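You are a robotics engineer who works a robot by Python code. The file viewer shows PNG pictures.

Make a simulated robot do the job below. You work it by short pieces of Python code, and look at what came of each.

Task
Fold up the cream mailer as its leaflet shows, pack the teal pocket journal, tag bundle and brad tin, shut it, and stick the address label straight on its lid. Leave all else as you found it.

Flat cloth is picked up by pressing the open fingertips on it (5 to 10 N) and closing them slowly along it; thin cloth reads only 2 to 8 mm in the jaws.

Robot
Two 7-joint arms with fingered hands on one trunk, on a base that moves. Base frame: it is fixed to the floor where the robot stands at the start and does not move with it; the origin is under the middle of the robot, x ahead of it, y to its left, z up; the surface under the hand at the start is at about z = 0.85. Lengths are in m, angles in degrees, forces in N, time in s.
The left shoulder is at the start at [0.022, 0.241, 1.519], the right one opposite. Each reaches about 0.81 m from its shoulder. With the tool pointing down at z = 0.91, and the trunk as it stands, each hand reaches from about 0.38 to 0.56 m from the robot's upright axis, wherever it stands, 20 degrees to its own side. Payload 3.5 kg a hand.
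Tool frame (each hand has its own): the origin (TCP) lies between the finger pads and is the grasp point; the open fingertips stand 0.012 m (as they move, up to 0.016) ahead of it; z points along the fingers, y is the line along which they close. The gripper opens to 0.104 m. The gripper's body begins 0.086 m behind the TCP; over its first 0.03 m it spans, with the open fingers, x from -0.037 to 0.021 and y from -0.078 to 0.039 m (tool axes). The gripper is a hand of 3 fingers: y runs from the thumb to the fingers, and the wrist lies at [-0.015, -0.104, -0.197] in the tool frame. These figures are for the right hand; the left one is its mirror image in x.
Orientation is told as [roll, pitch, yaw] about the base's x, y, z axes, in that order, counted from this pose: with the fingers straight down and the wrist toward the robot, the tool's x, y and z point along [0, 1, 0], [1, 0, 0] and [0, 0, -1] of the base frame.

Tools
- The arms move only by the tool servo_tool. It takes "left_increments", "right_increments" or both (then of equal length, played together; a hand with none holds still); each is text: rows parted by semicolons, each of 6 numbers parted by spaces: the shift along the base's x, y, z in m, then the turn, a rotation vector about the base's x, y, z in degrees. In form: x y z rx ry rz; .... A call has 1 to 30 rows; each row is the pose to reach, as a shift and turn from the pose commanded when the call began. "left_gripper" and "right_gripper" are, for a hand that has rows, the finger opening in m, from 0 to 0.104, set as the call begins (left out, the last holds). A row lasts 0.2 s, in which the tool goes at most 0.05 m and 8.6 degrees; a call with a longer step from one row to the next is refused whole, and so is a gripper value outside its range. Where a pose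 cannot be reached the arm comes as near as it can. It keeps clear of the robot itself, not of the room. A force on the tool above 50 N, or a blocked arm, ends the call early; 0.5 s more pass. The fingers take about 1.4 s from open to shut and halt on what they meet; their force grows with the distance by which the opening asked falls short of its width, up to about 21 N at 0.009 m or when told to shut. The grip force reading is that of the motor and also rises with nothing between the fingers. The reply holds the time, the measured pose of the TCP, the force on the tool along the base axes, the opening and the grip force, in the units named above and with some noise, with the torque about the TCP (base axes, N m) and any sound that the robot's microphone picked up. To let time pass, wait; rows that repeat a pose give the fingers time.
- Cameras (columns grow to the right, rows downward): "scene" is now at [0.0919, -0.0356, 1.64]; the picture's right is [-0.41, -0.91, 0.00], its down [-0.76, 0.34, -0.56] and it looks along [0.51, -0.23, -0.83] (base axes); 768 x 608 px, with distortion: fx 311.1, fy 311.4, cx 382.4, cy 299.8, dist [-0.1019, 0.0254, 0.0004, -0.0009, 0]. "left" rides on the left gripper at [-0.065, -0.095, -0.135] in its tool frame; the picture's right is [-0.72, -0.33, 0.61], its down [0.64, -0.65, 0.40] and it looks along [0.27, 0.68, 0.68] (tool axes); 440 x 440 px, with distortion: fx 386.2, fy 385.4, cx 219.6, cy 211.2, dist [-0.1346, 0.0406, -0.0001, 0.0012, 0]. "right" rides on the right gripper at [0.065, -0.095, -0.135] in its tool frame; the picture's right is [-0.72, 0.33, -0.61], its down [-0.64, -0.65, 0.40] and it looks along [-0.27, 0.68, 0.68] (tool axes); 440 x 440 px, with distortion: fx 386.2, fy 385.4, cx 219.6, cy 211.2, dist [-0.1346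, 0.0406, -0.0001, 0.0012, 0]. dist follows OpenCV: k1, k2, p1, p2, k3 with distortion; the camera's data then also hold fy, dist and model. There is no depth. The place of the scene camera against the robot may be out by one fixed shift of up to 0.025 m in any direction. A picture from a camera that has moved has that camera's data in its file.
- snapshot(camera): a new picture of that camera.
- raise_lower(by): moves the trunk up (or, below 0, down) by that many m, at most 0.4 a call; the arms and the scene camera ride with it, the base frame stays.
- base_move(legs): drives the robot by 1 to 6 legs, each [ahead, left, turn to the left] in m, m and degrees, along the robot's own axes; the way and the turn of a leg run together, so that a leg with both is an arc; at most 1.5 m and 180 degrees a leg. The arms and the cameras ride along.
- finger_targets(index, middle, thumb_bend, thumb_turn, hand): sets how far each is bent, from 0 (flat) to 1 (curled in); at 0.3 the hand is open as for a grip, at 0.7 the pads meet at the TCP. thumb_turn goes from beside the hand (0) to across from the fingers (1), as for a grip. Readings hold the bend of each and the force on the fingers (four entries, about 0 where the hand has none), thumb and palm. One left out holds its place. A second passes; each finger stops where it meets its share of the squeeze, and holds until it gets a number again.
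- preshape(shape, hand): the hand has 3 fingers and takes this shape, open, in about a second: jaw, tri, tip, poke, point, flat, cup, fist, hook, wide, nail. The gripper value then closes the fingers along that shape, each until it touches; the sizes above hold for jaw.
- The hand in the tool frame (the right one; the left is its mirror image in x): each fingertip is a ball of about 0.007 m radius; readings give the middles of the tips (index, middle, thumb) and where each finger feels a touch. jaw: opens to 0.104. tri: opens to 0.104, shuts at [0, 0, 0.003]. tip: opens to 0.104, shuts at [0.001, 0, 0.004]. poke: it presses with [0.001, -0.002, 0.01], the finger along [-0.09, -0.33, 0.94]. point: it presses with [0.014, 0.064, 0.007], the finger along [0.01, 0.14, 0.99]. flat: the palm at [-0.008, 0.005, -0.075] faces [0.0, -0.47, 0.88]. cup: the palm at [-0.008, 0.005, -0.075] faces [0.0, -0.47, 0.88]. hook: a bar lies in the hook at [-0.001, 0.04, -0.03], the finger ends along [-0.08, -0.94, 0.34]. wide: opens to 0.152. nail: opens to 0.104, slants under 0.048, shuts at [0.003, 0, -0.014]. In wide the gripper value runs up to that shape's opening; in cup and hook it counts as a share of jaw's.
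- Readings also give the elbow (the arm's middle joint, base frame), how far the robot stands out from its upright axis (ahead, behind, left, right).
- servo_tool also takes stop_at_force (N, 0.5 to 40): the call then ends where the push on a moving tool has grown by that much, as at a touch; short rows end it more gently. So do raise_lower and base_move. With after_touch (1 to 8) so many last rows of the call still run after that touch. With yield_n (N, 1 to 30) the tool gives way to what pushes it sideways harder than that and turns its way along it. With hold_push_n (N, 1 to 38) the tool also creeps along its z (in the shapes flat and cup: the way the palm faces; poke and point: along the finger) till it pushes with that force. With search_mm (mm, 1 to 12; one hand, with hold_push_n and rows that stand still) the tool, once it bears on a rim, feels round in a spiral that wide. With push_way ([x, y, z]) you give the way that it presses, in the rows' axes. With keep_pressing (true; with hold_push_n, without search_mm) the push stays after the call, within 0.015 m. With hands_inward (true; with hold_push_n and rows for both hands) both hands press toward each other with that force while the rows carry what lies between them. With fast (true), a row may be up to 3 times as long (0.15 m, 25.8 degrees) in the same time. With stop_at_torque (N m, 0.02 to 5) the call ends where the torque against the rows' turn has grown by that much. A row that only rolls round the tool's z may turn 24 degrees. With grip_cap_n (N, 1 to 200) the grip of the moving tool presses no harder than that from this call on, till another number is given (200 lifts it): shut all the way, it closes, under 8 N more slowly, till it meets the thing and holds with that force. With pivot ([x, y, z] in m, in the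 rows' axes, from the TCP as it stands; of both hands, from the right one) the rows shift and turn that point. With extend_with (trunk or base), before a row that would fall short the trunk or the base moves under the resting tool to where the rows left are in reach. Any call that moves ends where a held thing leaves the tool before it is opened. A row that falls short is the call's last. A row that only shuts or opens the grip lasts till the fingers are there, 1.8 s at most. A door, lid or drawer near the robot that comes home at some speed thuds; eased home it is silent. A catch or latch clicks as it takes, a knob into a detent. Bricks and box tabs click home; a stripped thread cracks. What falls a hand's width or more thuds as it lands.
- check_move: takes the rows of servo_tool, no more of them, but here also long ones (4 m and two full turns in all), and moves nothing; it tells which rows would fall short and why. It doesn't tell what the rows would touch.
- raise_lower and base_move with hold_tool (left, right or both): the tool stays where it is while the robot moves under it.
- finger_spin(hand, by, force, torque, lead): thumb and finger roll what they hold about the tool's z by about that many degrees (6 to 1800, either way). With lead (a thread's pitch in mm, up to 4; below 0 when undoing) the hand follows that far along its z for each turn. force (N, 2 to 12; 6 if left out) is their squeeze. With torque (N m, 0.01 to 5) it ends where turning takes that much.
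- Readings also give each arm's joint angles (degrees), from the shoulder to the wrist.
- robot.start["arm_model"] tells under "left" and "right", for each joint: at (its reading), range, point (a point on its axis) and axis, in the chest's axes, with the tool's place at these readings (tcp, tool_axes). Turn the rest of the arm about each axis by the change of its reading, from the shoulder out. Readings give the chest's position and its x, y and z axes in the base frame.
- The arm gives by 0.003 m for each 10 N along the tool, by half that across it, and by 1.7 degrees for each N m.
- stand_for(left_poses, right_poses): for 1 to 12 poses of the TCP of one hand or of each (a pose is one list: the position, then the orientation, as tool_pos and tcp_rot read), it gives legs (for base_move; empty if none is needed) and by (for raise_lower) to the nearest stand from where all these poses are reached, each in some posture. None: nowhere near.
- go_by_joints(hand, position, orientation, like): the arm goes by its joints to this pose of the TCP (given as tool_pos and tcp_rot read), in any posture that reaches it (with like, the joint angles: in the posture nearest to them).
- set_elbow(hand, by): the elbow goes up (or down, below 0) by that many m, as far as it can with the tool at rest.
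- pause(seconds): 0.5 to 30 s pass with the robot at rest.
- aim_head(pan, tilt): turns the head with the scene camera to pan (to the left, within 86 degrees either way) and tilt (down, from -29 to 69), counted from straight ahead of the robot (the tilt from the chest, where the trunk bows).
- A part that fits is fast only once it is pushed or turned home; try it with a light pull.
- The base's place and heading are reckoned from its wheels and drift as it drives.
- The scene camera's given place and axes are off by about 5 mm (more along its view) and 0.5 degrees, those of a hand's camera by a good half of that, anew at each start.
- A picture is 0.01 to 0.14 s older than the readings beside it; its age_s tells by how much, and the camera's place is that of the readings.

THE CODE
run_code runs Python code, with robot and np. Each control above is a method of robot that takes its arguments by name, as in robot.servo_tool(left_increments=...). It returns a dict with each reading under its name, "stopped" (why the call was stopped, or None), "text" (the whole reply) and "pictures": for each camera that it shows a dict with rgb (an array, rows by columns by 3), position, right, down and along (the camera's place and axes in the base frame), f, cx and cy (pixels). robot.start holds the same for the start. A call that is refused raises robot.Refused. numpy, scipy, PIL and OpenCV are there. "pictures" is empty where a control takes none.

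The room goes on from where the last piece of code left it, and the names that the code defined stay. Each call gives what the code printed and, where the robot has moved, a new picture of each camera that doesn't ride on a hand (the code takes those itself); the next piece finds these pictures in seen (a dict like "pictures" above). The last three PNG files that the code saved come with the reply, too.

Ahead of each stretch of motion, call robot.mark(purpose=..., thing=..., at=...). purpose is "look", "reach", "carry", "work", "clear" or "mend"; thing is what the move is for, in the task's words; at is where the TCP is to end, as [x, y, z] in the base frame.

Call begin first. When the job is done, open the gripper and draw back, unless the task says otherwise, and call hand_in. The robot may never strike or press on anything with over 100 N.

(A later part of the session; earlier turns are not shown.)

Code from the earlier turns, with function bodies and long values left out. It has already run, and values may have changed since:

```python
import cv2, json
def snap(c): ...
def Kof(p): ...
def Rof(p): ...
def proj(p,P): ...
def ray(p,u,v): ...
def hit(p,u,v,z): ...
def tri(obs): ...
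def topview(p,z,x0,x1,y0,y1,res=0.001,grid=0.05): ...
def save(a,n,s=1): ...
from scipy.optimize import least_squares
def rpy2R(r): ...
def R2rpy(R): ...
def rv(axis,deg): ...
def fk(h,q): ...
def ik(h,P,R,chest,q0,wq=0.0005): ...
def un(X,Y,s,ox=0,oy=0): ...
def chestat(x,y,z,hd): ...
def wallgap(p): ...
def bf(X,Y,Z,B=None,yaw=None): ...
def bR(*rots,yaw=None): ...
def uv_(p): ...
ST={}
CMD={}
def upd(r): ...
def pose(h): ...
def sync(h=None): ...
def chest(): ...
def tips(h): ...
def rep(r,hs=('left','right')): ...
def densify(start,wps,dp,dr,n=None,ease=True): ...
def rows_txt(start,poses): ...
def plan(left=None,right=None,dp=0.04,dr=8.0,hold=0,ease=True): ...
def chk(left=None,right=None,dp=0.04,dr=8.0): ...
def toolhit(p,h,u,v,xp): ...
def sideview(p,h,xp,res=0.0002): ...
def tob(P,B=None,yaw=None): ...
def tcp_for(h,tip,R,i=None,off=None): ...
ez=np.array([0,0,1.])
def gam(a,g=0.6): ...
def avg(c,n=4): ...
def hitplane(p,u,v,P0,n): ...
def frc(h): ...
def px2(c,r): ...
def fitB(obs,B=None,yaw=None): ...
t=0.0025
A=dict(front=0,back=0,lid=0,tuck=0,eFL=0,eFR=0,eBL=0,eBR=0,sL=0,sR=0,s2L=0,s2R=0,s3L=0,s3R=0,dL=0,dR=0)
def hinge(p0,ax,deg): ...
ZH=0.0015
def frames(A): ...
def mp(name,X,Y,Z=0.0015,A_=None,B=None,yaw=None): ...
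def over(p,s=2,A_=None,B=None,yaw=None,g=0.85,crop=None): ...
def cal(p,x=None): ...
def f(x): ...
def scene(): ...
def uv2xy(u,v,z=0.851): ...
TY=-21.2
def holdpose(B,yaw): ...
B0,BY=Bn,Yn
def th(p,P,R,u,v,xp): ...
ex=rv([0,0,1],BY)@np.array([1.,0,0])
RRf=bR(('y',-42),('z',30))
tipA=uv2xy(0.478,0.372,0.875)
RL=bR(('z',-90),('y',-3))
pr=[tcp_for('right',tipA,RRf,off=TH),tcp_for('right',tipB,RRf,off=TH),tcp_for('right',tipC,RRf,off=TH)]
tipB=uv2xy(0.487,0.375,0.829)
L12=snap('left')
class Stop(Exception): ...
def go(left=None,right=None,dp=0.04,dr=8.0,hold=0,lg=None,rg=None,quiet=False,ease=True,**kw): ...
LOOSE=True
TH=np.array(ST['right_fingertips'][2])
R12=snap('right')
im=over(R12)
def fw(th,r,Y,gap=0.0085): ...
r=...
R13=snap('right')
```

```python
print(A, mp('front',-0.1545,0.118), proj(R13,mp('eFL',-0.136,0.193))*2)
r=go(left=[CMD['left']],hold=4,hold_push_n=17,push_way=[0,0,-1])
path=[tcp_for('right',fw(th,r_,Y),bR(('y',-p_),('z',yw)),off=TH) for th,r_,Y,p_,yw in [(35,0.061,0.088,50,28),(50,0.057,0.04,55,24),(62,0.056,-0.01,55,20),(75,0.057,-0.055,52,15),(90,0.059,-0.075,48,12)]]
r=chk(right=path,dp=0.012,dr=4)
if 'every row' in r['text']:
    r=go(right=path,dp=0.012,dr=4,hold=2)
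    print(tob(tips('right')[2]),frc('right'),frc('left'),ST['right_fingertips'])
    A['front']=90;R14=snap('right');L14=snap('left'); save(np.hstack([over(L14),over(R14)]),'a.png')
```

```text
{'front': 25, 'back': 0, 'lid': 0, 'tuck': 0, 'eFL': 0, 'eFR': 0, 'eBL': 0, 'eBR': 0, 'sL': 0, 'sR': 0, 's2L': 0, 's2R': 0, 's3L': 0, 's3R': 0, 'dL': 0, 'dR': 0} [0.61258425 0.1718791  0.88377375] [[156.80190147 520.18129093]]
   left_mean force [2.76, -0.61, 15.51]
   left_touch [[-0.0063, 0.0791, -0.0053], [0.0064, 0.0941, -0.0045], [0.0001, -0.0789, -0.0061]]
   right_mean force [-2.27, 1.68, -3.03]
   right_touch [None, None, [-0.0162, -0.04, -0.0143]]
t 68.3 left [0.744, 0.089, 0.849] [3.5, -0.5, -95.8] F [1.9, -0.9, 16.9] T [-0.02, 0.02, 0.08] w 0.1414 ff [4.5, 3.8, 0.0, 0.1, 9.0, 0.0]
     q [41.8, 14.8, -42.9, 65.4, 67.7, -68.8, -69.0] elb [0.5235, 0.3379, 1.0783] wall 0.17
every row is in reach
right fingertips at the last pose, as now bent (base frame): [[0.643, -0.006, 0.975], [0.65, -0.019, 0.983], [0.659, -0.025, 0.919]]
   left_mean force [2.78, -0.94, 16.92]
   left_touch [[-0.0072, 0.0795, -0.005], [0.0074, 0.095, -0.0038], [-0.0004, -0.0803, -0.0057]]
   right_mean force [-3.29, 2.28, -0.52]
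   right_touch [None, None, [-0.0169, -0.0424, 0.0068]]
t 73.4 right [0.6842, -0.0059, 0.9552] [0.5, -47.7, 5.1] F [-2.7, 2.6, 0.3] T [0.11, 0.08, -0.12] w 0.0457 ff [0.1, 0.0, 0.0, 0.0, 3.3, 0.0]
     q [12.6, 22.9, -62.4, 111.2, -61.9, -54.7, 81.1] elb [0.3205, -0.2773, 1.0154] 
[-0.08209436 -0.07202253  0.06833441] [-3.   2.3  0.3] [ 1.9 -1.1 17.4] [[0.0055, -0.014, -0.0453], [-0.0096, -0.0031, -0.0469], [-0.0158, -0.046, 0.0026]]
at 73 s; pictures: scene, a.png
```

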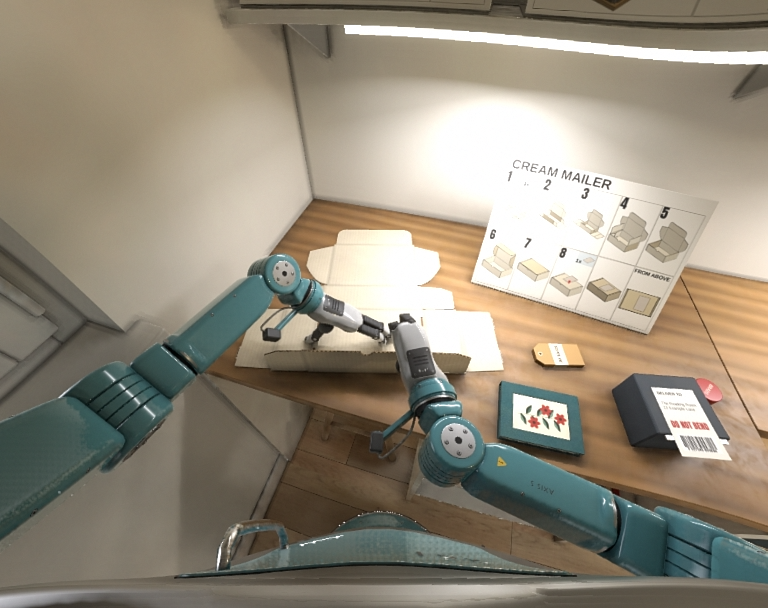

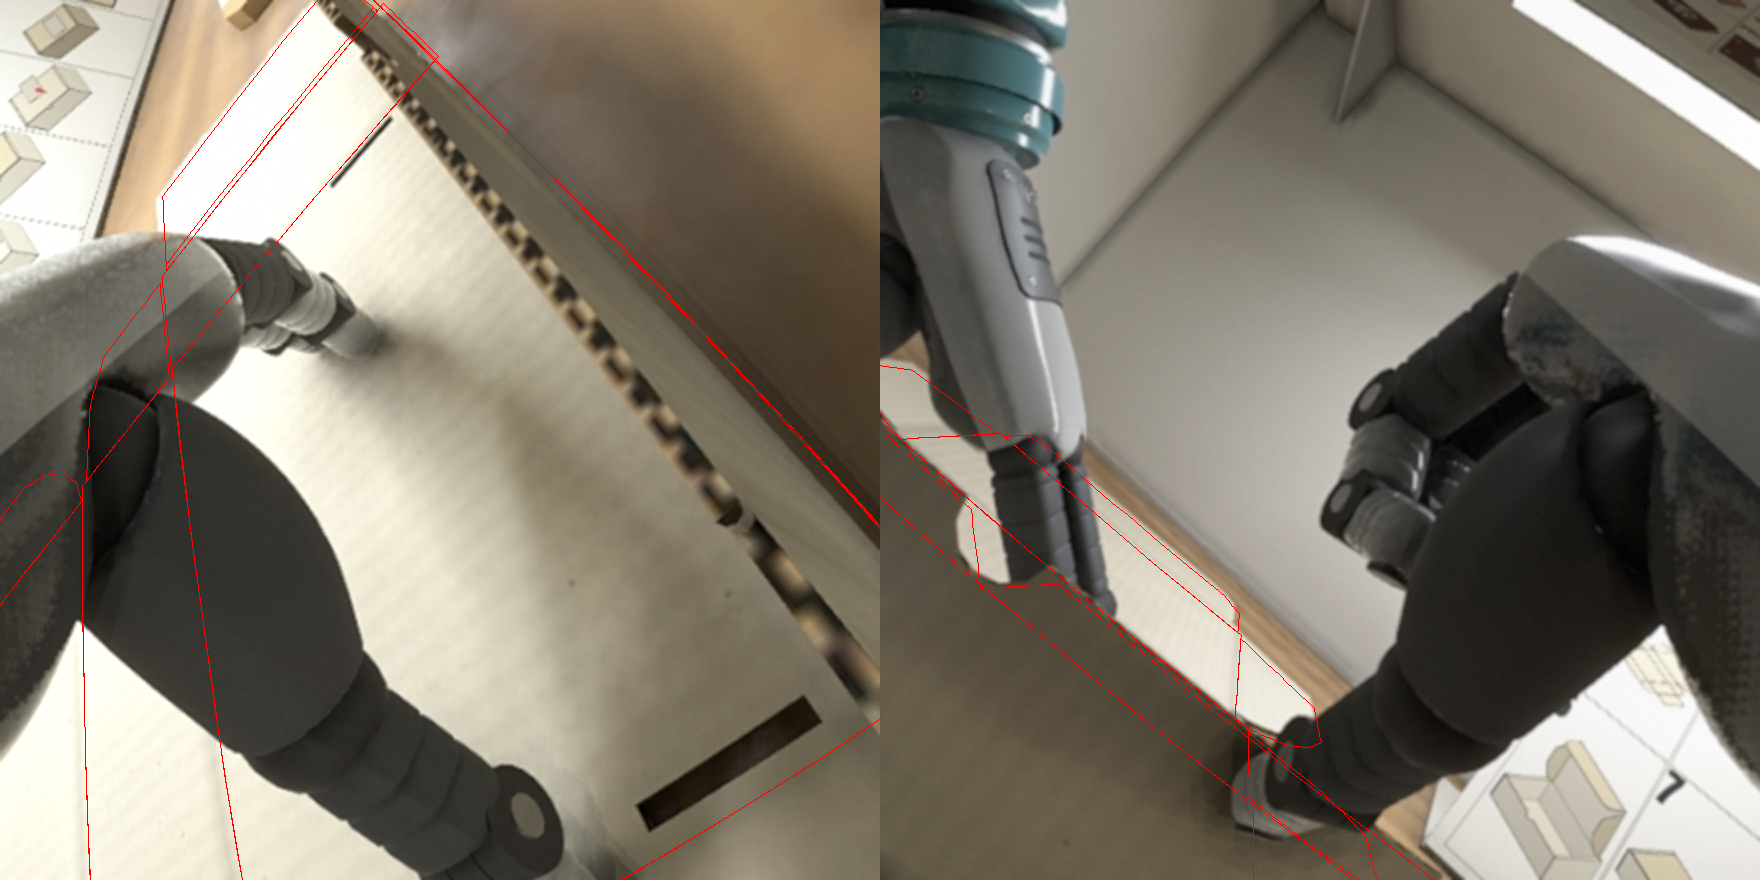

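```python
def fitA(keys,obs,pose_too=False):
    # obs: (picture, panel, (X,Y[,Z]), (u,v)); returns updated A (and pose)
    def mk(x):
        a=dict(A); a.update(dict(zip(keys,x[:len(keys)])))
        B=np.array([x[-3],x[-2],B0[2]]) if pose_too else B0
        return a,B,(x[-1] if pose_too else BY)
    def f(x):
        a,B,y=mk(x); return np.concatenate([proj(p,mp(n,*q,A_=a,B=B,yaw=y))[0]-np.array(uv) for p,n,q,uv in obs])
    x0=[A[k] for k in keys]+([B0[0],B0[1],BY] if pose_too else [])
    s=least_squares(f,x0,x_scale=[1]*len(keys)+([.001,.001,.5] if pose_too else []))
    print('fit',dict(zip(keys+(['x','y','yaw'] if pose_too else []),s.x.round(4))),'res',s.fun.round(1)); return mk(s.x)
a,Bn,Yn=fitA(['front'],[(L14,'front',(-0.1545,0.118),(730/2,512/2)),(L14,'base',(-0.0595,0.1155,t),(813/2,708/2)),(L14,'base',(-0.027,0.1155,t),(643/2,818/2)),(L14,'base',(-0.059,-0.1155,t),(391/2,118/2)),(L14,'base',(-0.027,-0.1155,t),(332/2,186/2))],True)
B0,BY=Bn,Yn; cur=a['front']
path=[tcp_for('right',fw(th,r_,Y),bR(('y',-48),('z',12)),off=TH) for th,r_,Y in [(90+(108-cur)/2,0.055,-0.075),(90+108-cur,0.053,-0.075)]]
r=go(right=path,dp=0.006,dr=4,hold=1)
L15=snap('left'); print(frc('right'),tob(tips('right')[2]))
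robot.mark(purpose='clear',thing='cream mailer front wall',at=list(tcp_for('right',fw(58,0.062,-0.075),bR(('y',-45),('z',12)),off=TH)[0]))
r=go(right=[tcp_for('right',fw(80,0.058,-0.075),bR(('y',-48),('z',12)),off=TH),tcp_for('right',fw(58,0.066,-0.075),bR(('y',-45),('z',12)),off=TH)],dp=0.012,dr=4)
L16=snap('left');R16=snap('right'); save(np.hstack([L15['rgb'],L16['rgb']]),'a.png',2); save(R16['rgb'],'b.png',2)
```

```text
fit {'front': np.float64(92.4317), 'x': np.float64(0.7498), 'y': np.float64(0.0387), 'yaw': np.float64(-6.439)} res [-1.9 -2.2  1.2  3.   1.4  2.2  0.  -0.8  0.3 -1.3]
   left_touch [[-0.0071, 0.0788, -0.0043], [0.0066, 0.0955, -0.0039], [0.0002, -0.0799, -0.0061]]
   right_touch [None, None, [-0.0178, -0.0433, 0.0074]]
t 74.6 right [0.7025, -0.0061, 0.9501] [0.4, -47.9, 5.3] F [-2.9, 1.7, 0.1] T [0.08, 0.18, -0.14] w 0.0454 ff [0.0, 0.1, 0.1, 0.1, 3.5, 0.0]
     q [14.5, 22.0, -61.3, 107.9, -61.0, -52.8, 82.0] elb [0.3342, -0.2735, 1.0172] 
[-3.1  1.4  0.1] [-0.06627759 -0.07206776  0.0648709 ]
   left_touch [[-0.0069, 0.0787, -0.0052], [0.0069, 0.0951, -0.0041], [-0.0003, -0.0801, -0.0061]]
t 76.1 right [0.6584, -0.004, 0.9452] [-0.4, -45.2, 5.5] F [-0.5, 0.8, 0.5] T [0.01, 0.03, 0.0] w 0.0454 ff [0.1, 0.0, 0.0, 0.1, 0.1, 0.0]
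     q [9.7, 23.6, -63.8, 114.1, -61.5, -57.3, 78.6] elb [0.3049, -0.28, 1.0132]
at 76 s; pictures: scene, a.png, b.png
```

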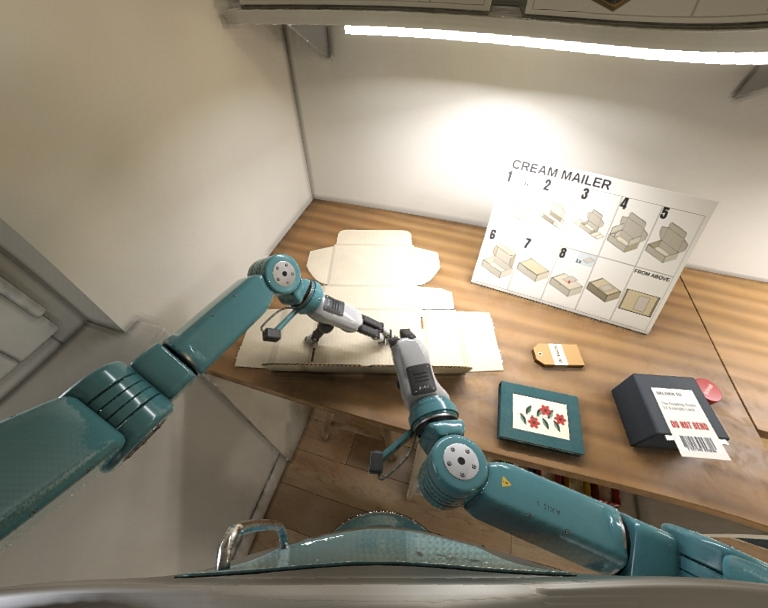

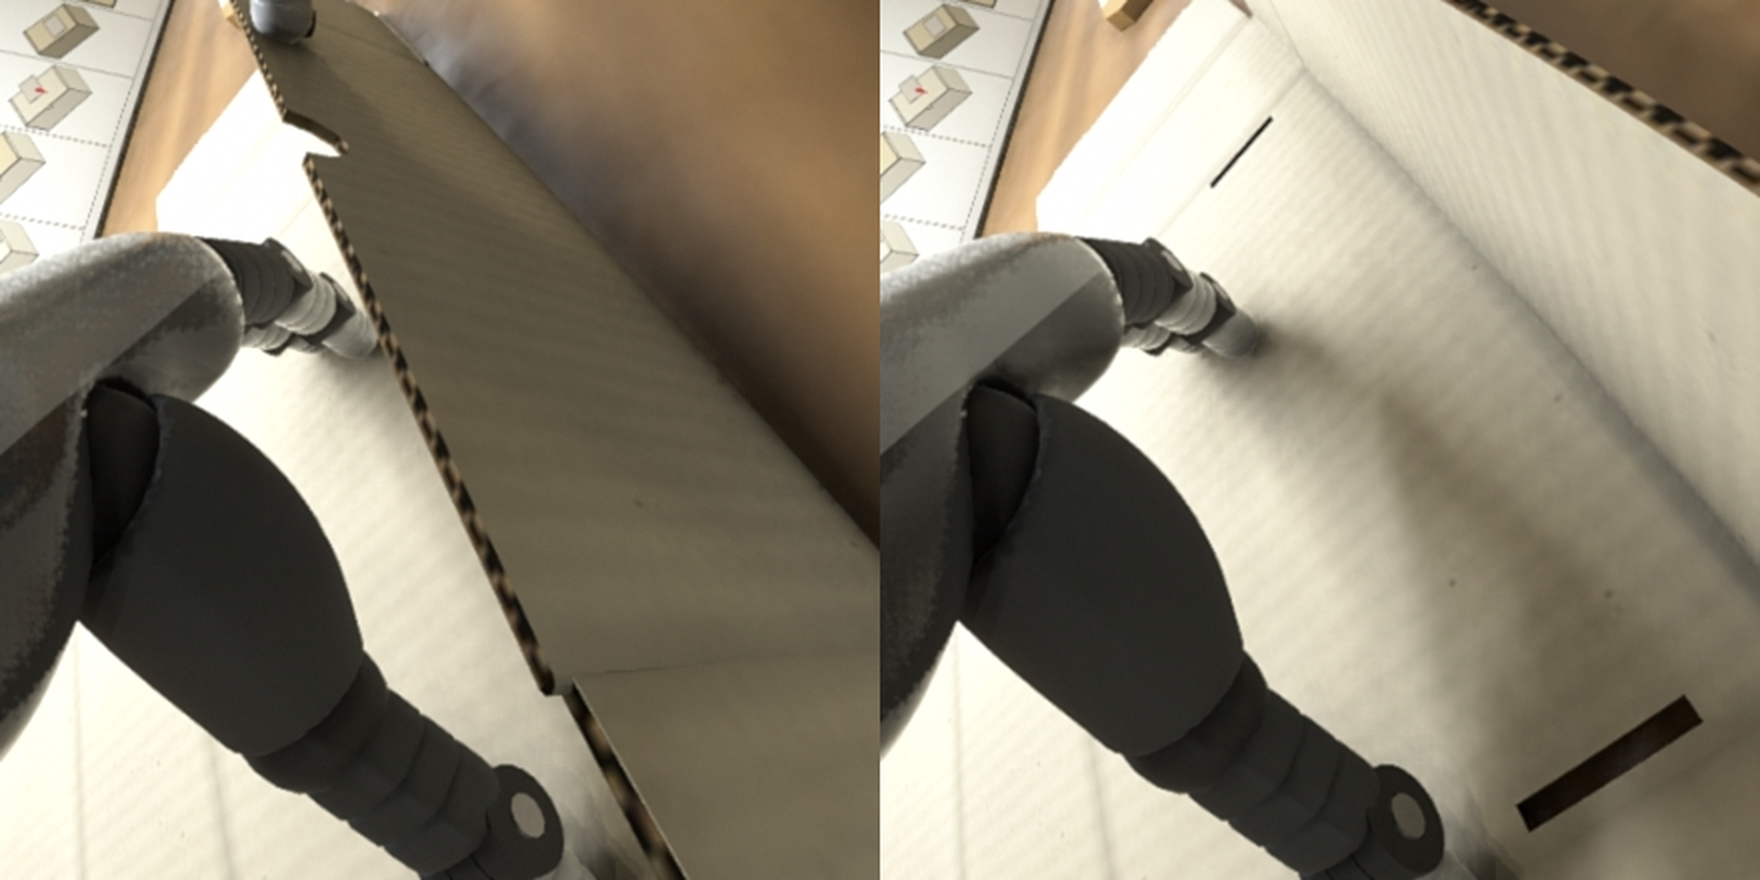

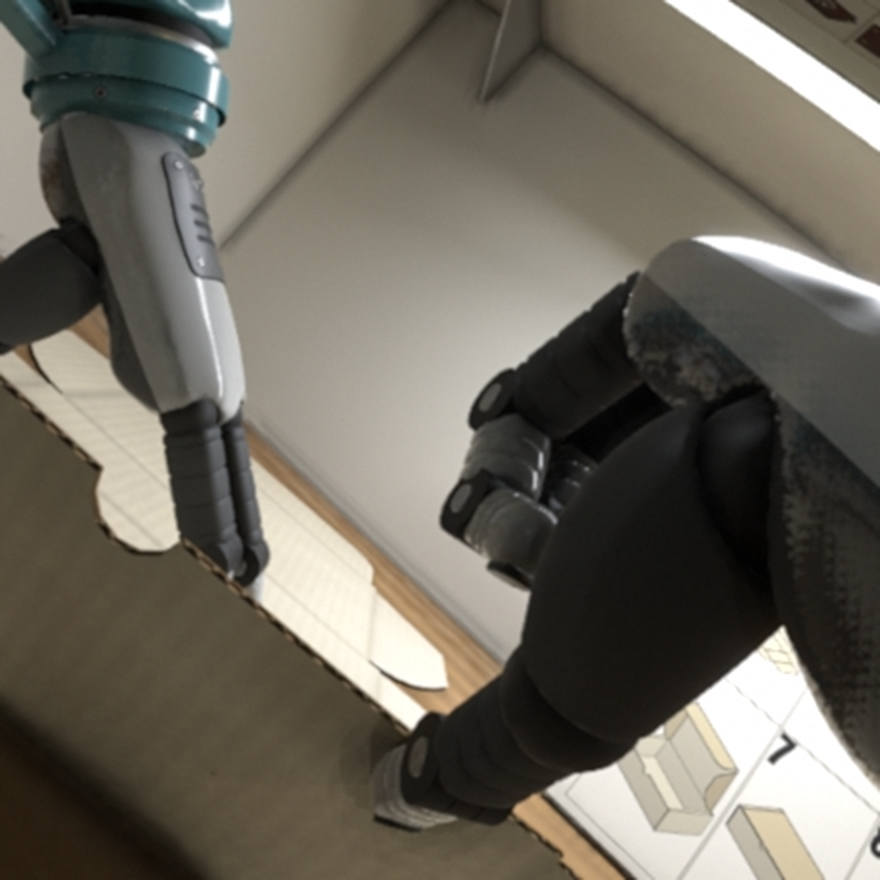

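```python
A['front']=108
a,_,_=fitA(['front'],[(L15,'front',(-0.1545,0.118),(549/2,690/2)),(L15,'front',(-0.1545,0.011),(308/2,157/2)),(L15,'front',(-0.1545,-0.011),(288/2,117/2))])
A['front']=75
a,_,_=fitA(['front'],[(R16,'front',(-0.1545,0.011),(102/2,468/2)),(R16,'front',(-0.1545,-0.011),(182/2,540/2))])
def edgeang(p,u,v,name='front',sign=1):
    best=[]
    for th in np.arange(40,140,0.5):
        a=dict(A);a[name]=th; P=proj(p,np.array([mp(name,-0.1545,y,A_=a) for y in np.linspace(-0.118,0.118,200)])); best.append((np.min(np.hypot(P[:,0]-u,P[:,1]-v)),th))
    return min(best)
print(edgeang(L16,(1620-880)/2,88/2), ST['right_fingertips'],tob(tips('right')[2]))
```

```text
fit {'front': np.float64(109.3833)} res [-5.4 -3.  -4.3 -2.  -3.8 -3.5]
fit {'front': np.float64(72.8311)} res [4.5 6.3 4.9 6.1]
(np.float64(1.2994492534437234), np.float64(72.5)) [[0.0055, -0.014, -0.0453], [-0.0096, -0.0031, -0.0469], [-0.019, -0.0425, 0.0021]] [-0.10999867 -0.07723317  0.06265701]
at 76 s; pictures: none, as the robot has not moved
```

```python
TH=np.array([-0.017,-0.044,0.0024])
robot.mark(purpose='work',thing='cream mailer front wall',at=list(tcp_for('right',fw(127,0.061,-0.08),bR(('y',-38),('z',8)),off=TH)[0]))
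path=[tcp_for('right',fw(th,r_,Y),bR(('y',-p_),('z',yw)),off=TH) for th,r_,Y,p_,yw in [(75,0.061,-0.079,45,11),(95,0.06,-0.08,43,10),(112,0.06,-0.08,40,9),(128,0.06,-0.08,37,8)]]
r=go(right=path,dp=0.012,dr=4,hold=4)
L17=snap('left'); print(frc('right'),frc('left'),tob(tips('right')[2]),ST['right_fingertips'])
robot.mark(purpose='clear',thing='cream mailer front wall',at=list(tcp_for('right',fw(68,0.075,-0.09),bR(('y',-37),('z',8)),off=TH)[0]))
r=go(right=[tcp_for('right',fw(th,r_,Y),bR(('y',-37),('z',8)),off=TH) for th,r_,Y in [(110,0.061,-0.08),(90,0.063,-0.08),(68,0.075,-0.09)]],dp=0.018,dr=4)
L18=snap('left');R18=snap('right'); save(np.hstack([L17['rgb'],L18['rgb']]),'a.png',2)
```

```text
left_mean force [2.64, -0.66, 16.58]
   left_touch [[-0.0069, 0.0782, -0.005], [0.006, 0.0942, -0.0038], [0.0007, -0.0802, -0.0061]]
   right_mean force [-3.96, 1.13, 1.43]
   right_touch [None, None, [-0.0188, -0.0446, 0.0075]]
t 78.6 right [0.7226, -0.0169, 0.9357] [0.4, -36.6, 1.1] F [-3.8, 0.9, 1.0] T [0.03, 0.13, -0.15] w 0.0465 ff [0.1, 0.1, 0.1, 0.0, 4.0, 0.0]
     q [18.7, 18.9, -58.5, 107.1, -42.3, -59.1, 69.9] elb [0.3569, -0.26, 1.0164] 
[-3.9  0.5  1. ] [ 2.4 -0.2 16. ] [-0.05428188 -0.08071401  0.05407069] [[0.0055, -0.014, -0.0453], [-0.0096, -0.0031, -0.0469], [-0.0178, -0.0473, 0.0029]]
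   left_touch [[-0.0074, 0.079, -0.0053], [0.0072, 0.095, -0.0037], [0.0001, -0.0804, -0.0055]]
t 80.5 right [0.6575, -0.0188, 0.9479] [0.2, -36.9, 1.4] F [0.2, 0.1, 1.3] T [0.01, 0.01, 0.01] w 0.0448 ff [0.1, 0.0, 0.1, 0.1, 0.0, 0.1]
     q [10.7, 23.2, -61.3, 119.2, -48.4, -64.6, 68.9] elb [0.3134, -0.2782, 1.014]
at 81 s; pictures: scene, a.png
```

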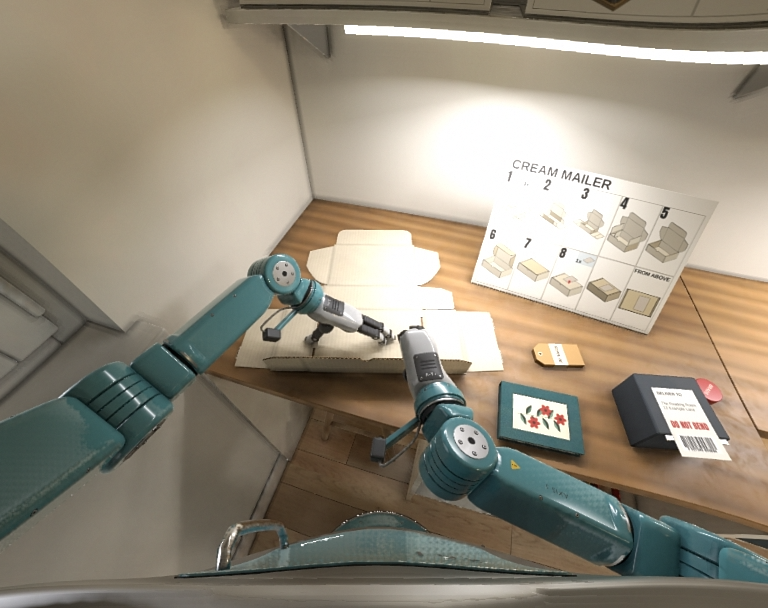

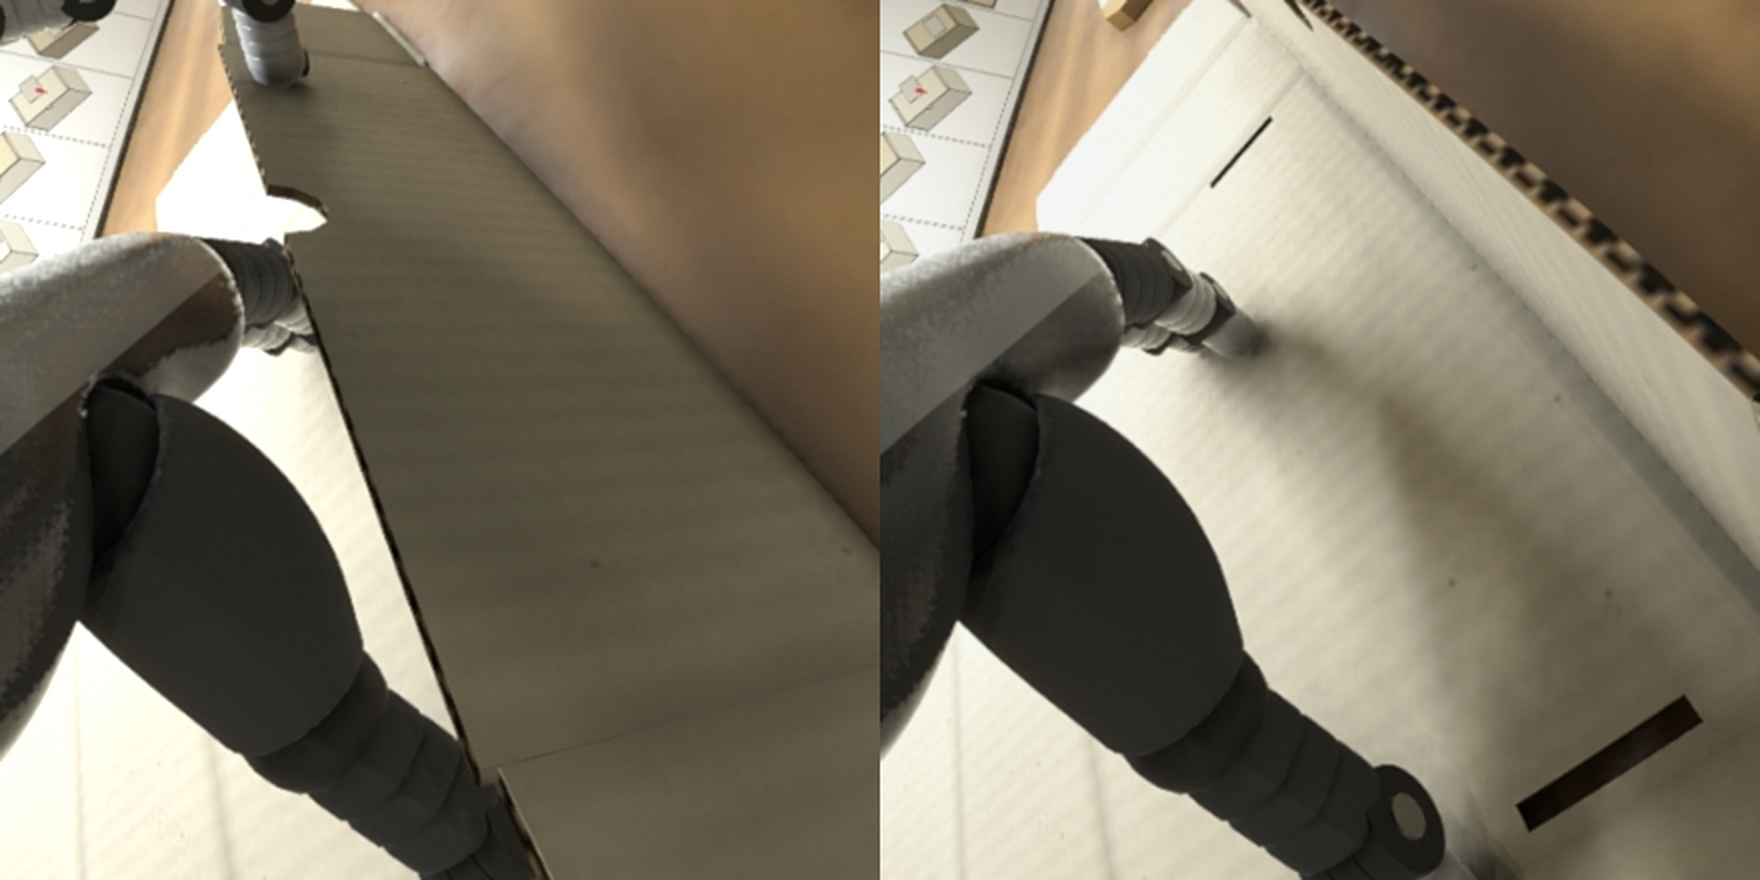

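```python
A['front']=125
a,_,_=fitA(['front'],[(L17,'front',(-0.1545,0.118),(482/2,785/2)),(L17,'front',(-0.1545,0.011),(287/2,236/2)),(L17,'front',(-0.1545,-0.011),(268/2,192/2))])
print(edgeang(L18,(1600-880)/2,240/2))
A['front']=edgeang(L18,(1600-880)/2,240/2)[1]
save(over(R18),'a.png'); save(over(scene(),4,crop=(200,210,600,480)),'b.png')
```

```text
fit {'front': np.float64(122.6765)} res [-7.7 -2.9 -4.1  0.2 -2.7 -2.4]
(np.float64(2.7545224698471245), np.float64(82.5))
at 81 s; pictures: a.png, b.png
```

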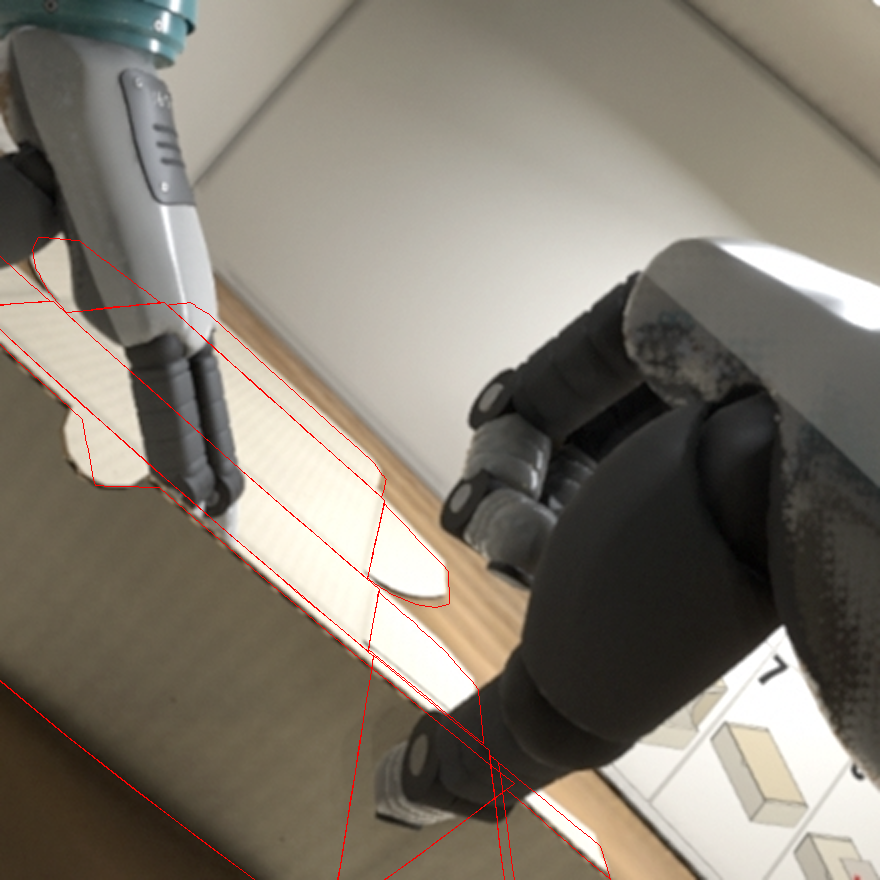

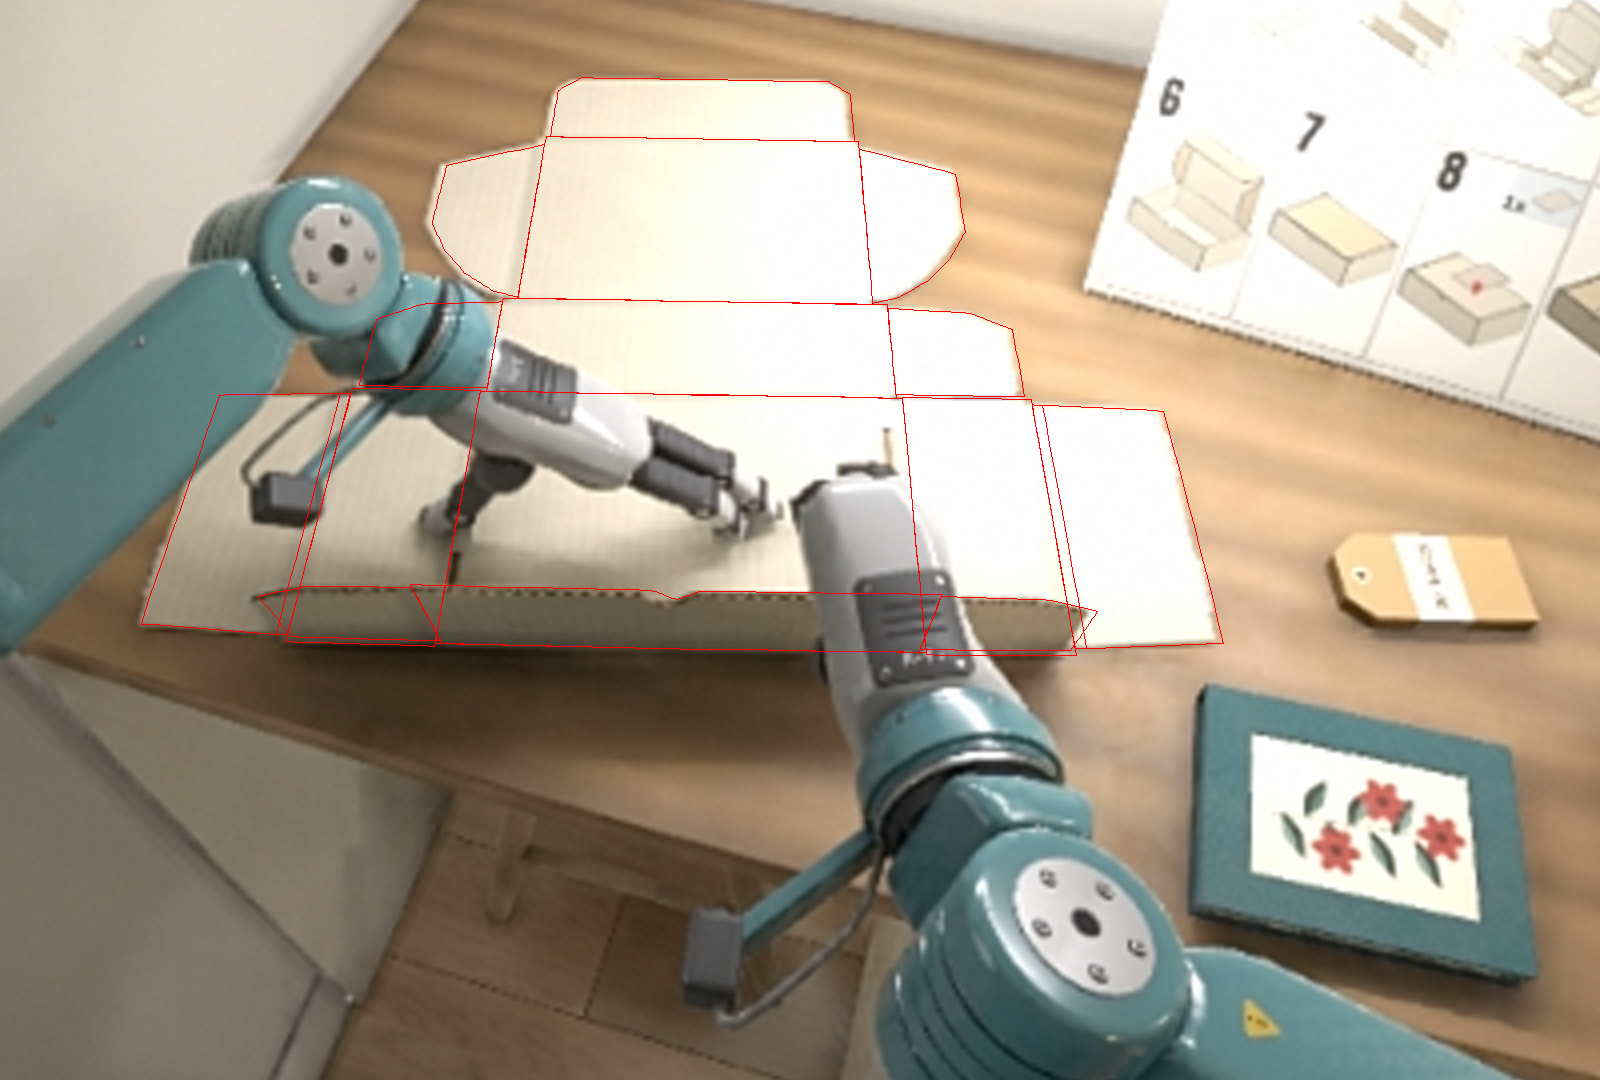

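```python
BT=uv2xy(0.575,0.337)
def axes(z,y,yaw=None):
    z=np.array(z,float);z/=np.linalg.norm(z);y=np.array(y,float);y-=z*(y@z);y/=np.linalg.norm(y)
    return rv([0,0,1],BY if yaw is None else yaw)@np.stack([np.cross(y,z),y,z],1)
def Redge(th,al,yaw=None,sw=0):
    a=np.radians(al); R=rv([0,0,1],sw)@axes([0,np.cos(a),-np.sin(a)],[0,-np.sin(a),-np.cos(a)],0)
    return rv([0,0,1],BY if yaw is None else yaw)@rv([0,-1,0],th)@R
FT=np.array([-0.002,0.0585,0.0035])
def bw(th,r,Y,B=None,yaw=None,gap=0.009):
    a=np.radians(th); return bf(0.0805+r*np.cos(a)+gap*np.sin(a),Y,ZH+r*np.sin(a)-gap*np.cos(a),B=B,yaw=yaw)
def trace(h,path,q=None,ch=None,dp=0.04,dr=8,start=None,show=None):
    q=np.array(ST[h+'_joint angles']) if q is None else q; ch=ch or chest(); cur=start or CMD[h]
    for k,w in enumerate(path):
        for P,R in densify(cur,[w],dp,dr,None,False)[0]: q,e,er,pts=ik(h,P,R,ch,q)
        cur=w; print(k,q.round(),'err %.3f %.0f'%(e,er),'elb',pts[3].round(2),'wr',pts[5].round(2),('wall %.2f %.2f'%(wallgap(pts[3])-.017,wallgap(pts[5])-.017)) if h=='left' else '')
    return q
wait=tcp_for('right',bf(0.17,-0.22,0.14,B=BT,yaw=TY),Redge(0,45,TY),off=FT)
ins=tcp_for('right',bf(0.19,-0.125,0.01,B=BT,yaw=TY),Redge(0,38,TY),off=FT)
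sw=[tcp_for('right',bw(th,0.108,-0.125,BT,TY),Redge(thh,al,TY),off=FT) for th,thh,al in [(25,20,25),(50,45,12),(75,65,8),(100,75,8),(122,78,8)]]
mid=(CMD['right'][0]+np.array([-0.03,-0.09,0.06]),bR(('y',-20),('z',-10)))
q=trace('right',[mid,wait,ins]+sw)
pin=(bf(-0.0855,0,0.042),bR(('y',-7)))
lif=(bf(-0.0855+0.015,0,0.042+0.09,B=BT,yaw=TY),bR(('y',3),yaw=TY))
dwn=(bf(-0.0855,0,0.042,B=BT,yaw=TY),bR(('y',-7),yaw=TY))
hld=(bf(0,0.02,0,B=BT,yaw=TY),bR(('z',-90),('y',-22),yaw=TY))
q=trace('left',[(bf(-0.03,0.04,0.11),bR(('z',-70))),(bf(-0.092,0,0.10),bR(('y',-7))),pin,lif,dwn,(bf(-0.03,0.02,0.11,B=BT,yaw=TY),bR(('z',-70),('y',-15),yaw=TY)),hld])
```

```text
0 [ 12.  22. -47. 139. -29. -98.  52.] err 0.000 0 elb [ 0.33 -0.28  1.02] wr [ 0.46 -0.08  1.16] 
1 [  41.  -22.   15.   93.  -21. -114.   93.] err 0.034 9 elb [ 0.47 -0.09  1.09] wr [ 0.71 -0.18  1.22] 
2 [ 42. -22.  17.  65. -13. -96. 103.] err 0.000 0 elb [ 0.48 -0.09  1.09] wr [ 0.76 -0.13  1.11] 
3 [ 21. -22.   9.  96.   1. -88.  93.] err 0.000 0 elb [ 0.39 -0.08  1.04] wr [ 0.66 -0.15  1.1 ] 
4 [  1. -19.   6. 113.  24. -67.  72.] err 0.000 0 elb [ 0.3  -0.08  1.01] wr [ 0.56 -0.16  1.06] 
5 [-14. -13.  -0. 117.  42. -45.  50.] err 0.000 0 elb [ 0.22 -0.11  1.01] wr [ 0.49 -0.15  1.02] 
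6 [-24.  -6.  -9. 118.  55. -28.  35.] err 0.000 0 elb [ 0.16 -0.14  1.02] wr [ 0.44 -0.13  1.  ] 
7 [-28.   4. -18. 117.  67. -12.  25.] err 0.000 0 elb [ 0.13 -0.18  1.03] wr [ 0.4  -0.12  0.98] 
0 [ 41.  20. -39.  95.  57. -79. -29.] err 0.000 0 elb [0.52 0.37 1.08] wr [0.71 0.19 1.16] wall 0.13 0.22
1 [ 14.   2. -46. 118. -21. -91.  40.] err 0.000 0 elb [0.39 0.28 1.  ] wr [0.53 0.08 1.13] wall 0.25 0.39
2 [ 12.   4. -46. 109. -22. -80.  45.] err 0.000 0 elb [0.38 0.29 1.  ] wr [0.54 0.08 1.08] wall 0.24 0.39
3 [  12.   16.  -36.  140.    4. -106.   27.] err 0.000 0 elb [0.39 0.36 1.01] wr [0.51 0.18 1.19] wall 0.18 0.30
4 [ -6.  26. -40. 133. -11. -71.  34.] err 0.000 0 elb [0.3  0.42 1.02] wr [0.46 0.2  1.08] wall 0.16 0.30
5 [ 34.  48. -51. 122.  64. -56. -35.] err 0.000 0 elb [0.46 0.5  1.12] wr [0.61 0.26 1.15] wall 0.03 0.19
6 [ 34.  39. -59.  99.  72. -49. -75.] err 0.000 0 elb [0.47 0.46 1.09] wr [0.65 0.24 1.04] wall 0.06 0.19
at 81 s; pictures: none, as the robot has not moved
```

```python
def Rhold(yw,lean,yaw=None): return bR(('z',-90),('y',-lean),('z',90+yw),yaw=yaw)
hld=(bf(-0.005,0.02,0,B=BT,yaw=TY),Rhold(-55,10,TY))
wait=tcp_for('right',bf(0.16,-0.21,0.125,B=BT,yaw=TY),Redge(0,33,TY),off=FT)
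c=chest()
for d in ([0,0,0],[-0.06,-0.02,0]):
    ch=(c[0]+np.array(d),c[1]); print('shift',d)
    q=trace('right',[mid,wait,ins]+sw[::2],ch=ch)
    q=trace('left',[(bf(-0.03,0.04,0.11),bR(('z',-70))),(bf(-0.092,0,0.10),bR(('y',-7))),pin,lif,dwn,(bf(-0.07,0.0,0.11,B=BT,yaw=TY),bR(('z',-15),('y',-7),yaw=TY)),(hld[0]+ez*0.1,hld[1]),hld],ch=ch)
```

```text
shift [0, 0, 0]
0 [ 12.  22. -47. 139. -29. -98.  52.] err 0.000 0 elb [ 0.33 -0.28  1.02] wr [ 0.46 -0.08  1.16] 
1 [  35.  -22.   19.  100.   -9. -114.   93.] err 0.028 8 elb [ 0.45 -0.09  1.07] wr [ 0.68 -0.21  1.19] 
2 [ 42. -22.  16.  65. -13. -96. 103.] err 0.000 0 elb [ 0.48 -0.09  1.09] wr [ 0.76 -0.13  1.11] 
3 [ 21. -22.   9.  96.   1. -88.  93.] err 0.000 0 elb [ 0.39 -0.08  1.04] wr [ 0.66 -0.15  1.1 ] 
4 [-14.  -9.  -3. 117.  41. -43.  55.] err 0.000 0 elb [ 0.22 -0.12  1.  ] wr [ 0.49 -0.15  1.02] 
5 [-27.   9. -21. 117.  56.  -8.  38.] err 0.000 0 elb [ 0.14 -0.2   1.03] wr [ 0.4  -0.12  0.98] 
0 [ 41.  20. -39.  95.  57. -79. -29.] err 0.000 0 elb [0.52 0.37 1.08] wr [0.71 0.19 1.16] wall 0.13 0.22
1 [ 14.   2. -46. 118. -21. -91.  40.] err 0.000 0 elb [0.39 0.28 1.  ] wr [0.53 0.08 1.13] wall 0.25 0.39
2 [ 12.   4. -46. 109. -22. -80.  45.] err 0.000 0 elb [0.38 0.29 1.  ] wr [0.54 0.08 1.08] wall 0.24 0.39
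3 [  12.   16.  -36.  140.    4. -106.   27.] err 0.000 0 elb [0.39 0.36 1.01] wr [0.51 0.18 1.19] wall 0.18 0.30
4 [ -6.  26. -40. 133. -11. -71.  34.] err 0.000 0 elb [0.3  0.42 1.02] wr [0.46 0.2  1.08] wall 0.16 0.30
5 [  7.  31. -39. 141.  10. -80.  23.] err 0.000 0 elb [0.37 0.43 1.03] wr [0.5  0.21 1.15] wall 0.12 0.28
6 [ 30.  36. -44. 119.  48. -71. -19.] err 0.000 0 elb [0.46 0.45 1.08] wr [0.62 0.22 1.15] wall 0.07 0.22
7 [ 23.  33. -48. 106.  44. -56. -28.] err 0.000 0 elb [0.44 0.44 1.05] wr [0.62 0.22 1.05] wall 0.09 0.22
shift [-0.06, -0.02, 0]
0 [ 21.  16. -46. 127. -25. -95.  52.] err 0.000 0 elb [ 0.31 -0.27  1.02] wr [ 0.46 -0.08  1.16] 
1 [  51.  -22.   25.   79.  -15. -114.   95.] err 0.005 1 elb [ 0.45 -0.12  1.12] wr [ 0.69 -0.22  1.22] 
2 [ 63. -17.  24.  25. -15. -78. 109.] err 0.000 0 elb [ 0.48 -0.15  1.17] wr [ 0.76 -0.13  1.11] 
3 [ 32. -22.  11.  78.  -1. -80.  96.] err 0.000 0 elb [ 0.38 -0.11  1.06] wr [ 0.66 -0.15  1.1 ] 
4 [ -3. -11.  -5. 106.  36. -41.  59.] err 0.000 0 elb [ 0.21 -0.14  1.  ] wr [ 0.49 -0.15  1.02] 
5 [-17.   1. -20. 109.  46. -13.  46.] err 0.000 0 elb [ 0.13 -0.19  1.01] wr [ 0.4  -0.12  0.98] 
0 [ 48.  18. -38.  78.  63. -76. -39.] err 0.000 0 elb [0.48 0.34 1.11] wr [0.71 0.19 1.16] wall 0.16 0.22
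1 [ 22.   4. -40. 110. -13. -87.  38.] err 0.000 0 elb [0.37 0.27 1.02] wr [0.53 0.08 1.13] wall 0.27 0.39
2 [ 19.   6. -41. 102. -14. -76.  42.] err 0.000 0 elb [0.36 0.28 1.01] wr [0.54 0.08 1.08] wall 0.26 0.39
3 [  19.   20.  -31.  131.   14. -100.   26.] err 0.000 0 elb [0.37 0.36 1.03] wr [0.51 0.18 1.19] wall 0.19 0.30
4 [  1.  26. -33. 126.   0. -68.  29.] err 0.000 0 elb [0.28 0.4  1.02] wr [0.46 0.2  1.08] wall 0.18 0.30
5 [ 13.  32. -33. 132.  21. -76.  17.] err 0.000 0 elb [0.34 0.42 1.04] wr [0.5  0.21 1.15] wall 0.14 0.28
6 [ 35.  34. -40. 107.  56. -70. -30.] err 0.000 0 elb [0.43 0.42 1.09] wr [0.62 0.22 1.15] wall 0.11 0.22
7 [ 29.  30. -43.  93.  53. -56. -40.] err 0.000 0 elb [0.4  0.4  1.06] wr [0.62 0.22 1.05] wall 0.13 0.22
at 81 s; pictures: none, as the robot has not moved
```

```python
sync()
wait=tcp_for('right',bf(0.17,-0.23,0.115,B=BT,yaw=TY),Redge(0,22,TY,-15),off=FT)
mid=(CMD['right'][0]+np.array([-0.02,-0.08,0.035]),bR(('y',-25),('z',0)))
pl=[(CMD['left'][0]+ez*0.03,CMD['left'][1]),(bf(-0.02,0.045,0.10),bR(('z',-70))),(bf(-0.07,0.01,0.112),bR(('y',-5),('z',-20))),(bf(-0.0935,0,0.10),bR(('y',-7)))]
pr=[(CMD['right'][0]-ex*0.015+ez*0.012,CMD['right'][1]),mid,wait]
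q=trace('right',pr)
r=chk(left=pl,right=pr)
```

```text
0 [  9.  23. -62. 123. -49. -67.  67.] err 0.000 0 elb [ 0.31 -0.28  1.01] wr [ 0.44 -0.04  1.05] 
1 [ 11.  30. -51. 136. -28. -82.  58.] err 0.000 0 elb [ 0.31 -0.32  1.03] wr [ 0.46 -0.09  1.12] 
2 [  29.    1.    8.  105.   29. -114.  128.] err 0.000 0 elb [ 0.42 -0.2   1.04] wr [ 0.65 -0.26  1.19] 
every row is in reach
left fingertips at the last pose, as now bent (base frame): [[0.728, 0.038, 0.959], [0.747, 0.049, 0.96], [0.573, 0.061, 0.942]]
right fingertips at the last pose, as now bent (base frame): [[0.729, -0.189, 1.052], [0.714, -0.185, 1.043], [0.741, -0.131, 1.06]]
at 81 s; pictures: scene
```

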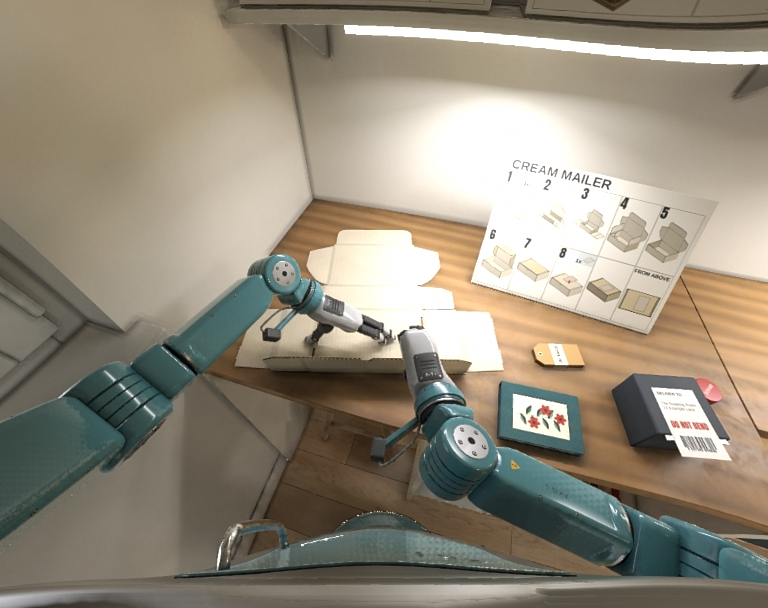

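```python
robot.mark(purpose='reach',thing='cream mailer front wall',at=list(bf(-0.0864,0,0.047)))
go(left=pl[:1],right=pr[:1],dp=0.02)
go(left=pl[1:],right=pr[1:],lg=0.045)
r=upd(robot.preshape(shape='jaw',hand='right')); print(r['right_fingertips'],r['left_fingertips'],r['left_shape'])
L19=snap('left');R19=snap('right'); save(np.hstack([over(L19),over(R19)]),'a.png')
```

```text
(resumed after: stopped in row 2 (left hand): the held thing left the tool;  )
t 82.2 left [0.7438, 0.0902, 0.8785] [3.4, -0.4, -95.6] F [0.3, 0.0, -0.6] T [0.0, 0.0, -0.03] w 0.1366 ff [0.0, 0.0, 0.1, 0.1, 0.1, 0.0]
     q [42.6, 16.7, -42.3, 71.8, 67.4, -72.2, -63.9] elb [0.5229, 0.3505, 1.0806] wall 0.16
t 82.2 right [0.643, -0.0159, 0.9605] [0.3, -36.9, 1.5] F [-0.3, -0.5, 0.2] T [0.02, -0.02, 0.01] w 0.0448 ff [0.0, 0.0, 0.1, 0.0, 0.0, 0.1]
     q [9.2, 23.4, -61.7, 123.1, -48.9, -66.9, 66.5] elb [0.3075, -0.2827, 1.0135] 
t 88.2 left [0.657, 0.0493, 0.9515] [0.0, -6.9, -5.9] F [-0.7, -0.3, -0.2] T [0.01, -0.03, 0.06] w 0.0454 ff [0.1, 0.1, 0.0, 0.0, 0.0, 0.0]
     q [21.0, 7.6, -52.5, 117.9, -16.3, -94.8, 49.0] elb [0.4248, 0.3092, 1.0149] wall 0.23
t 88.2 right [0.7449, -0.1556, 1.0224] [0.4, 67.8, -125.7] F [0.6, 0.1, 0.0] T [-0.05, 0.01, 0.01] w 0.0448 ff [0.1, 0.1, 0.0, 0.0, 0.0, 0.1]
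     q [28.2, 16.5, -4.6, 105.2, 44.7, -104.4, 142.1] elb [0.4161, -0.2759, 1.0476] 
[[0.0057, 0.0539, 0.0042], [-0.0108, 0.0553, 0.004], [-0.0014, -0.0586, 0.0022]] [[-0.0058, 0.0292, 0.004], [0.0109, 0.0302, 0.0032], [-0.0003, -0.0312, 0.0033]] wide
at 89 s; pictures: scene, a.png
```

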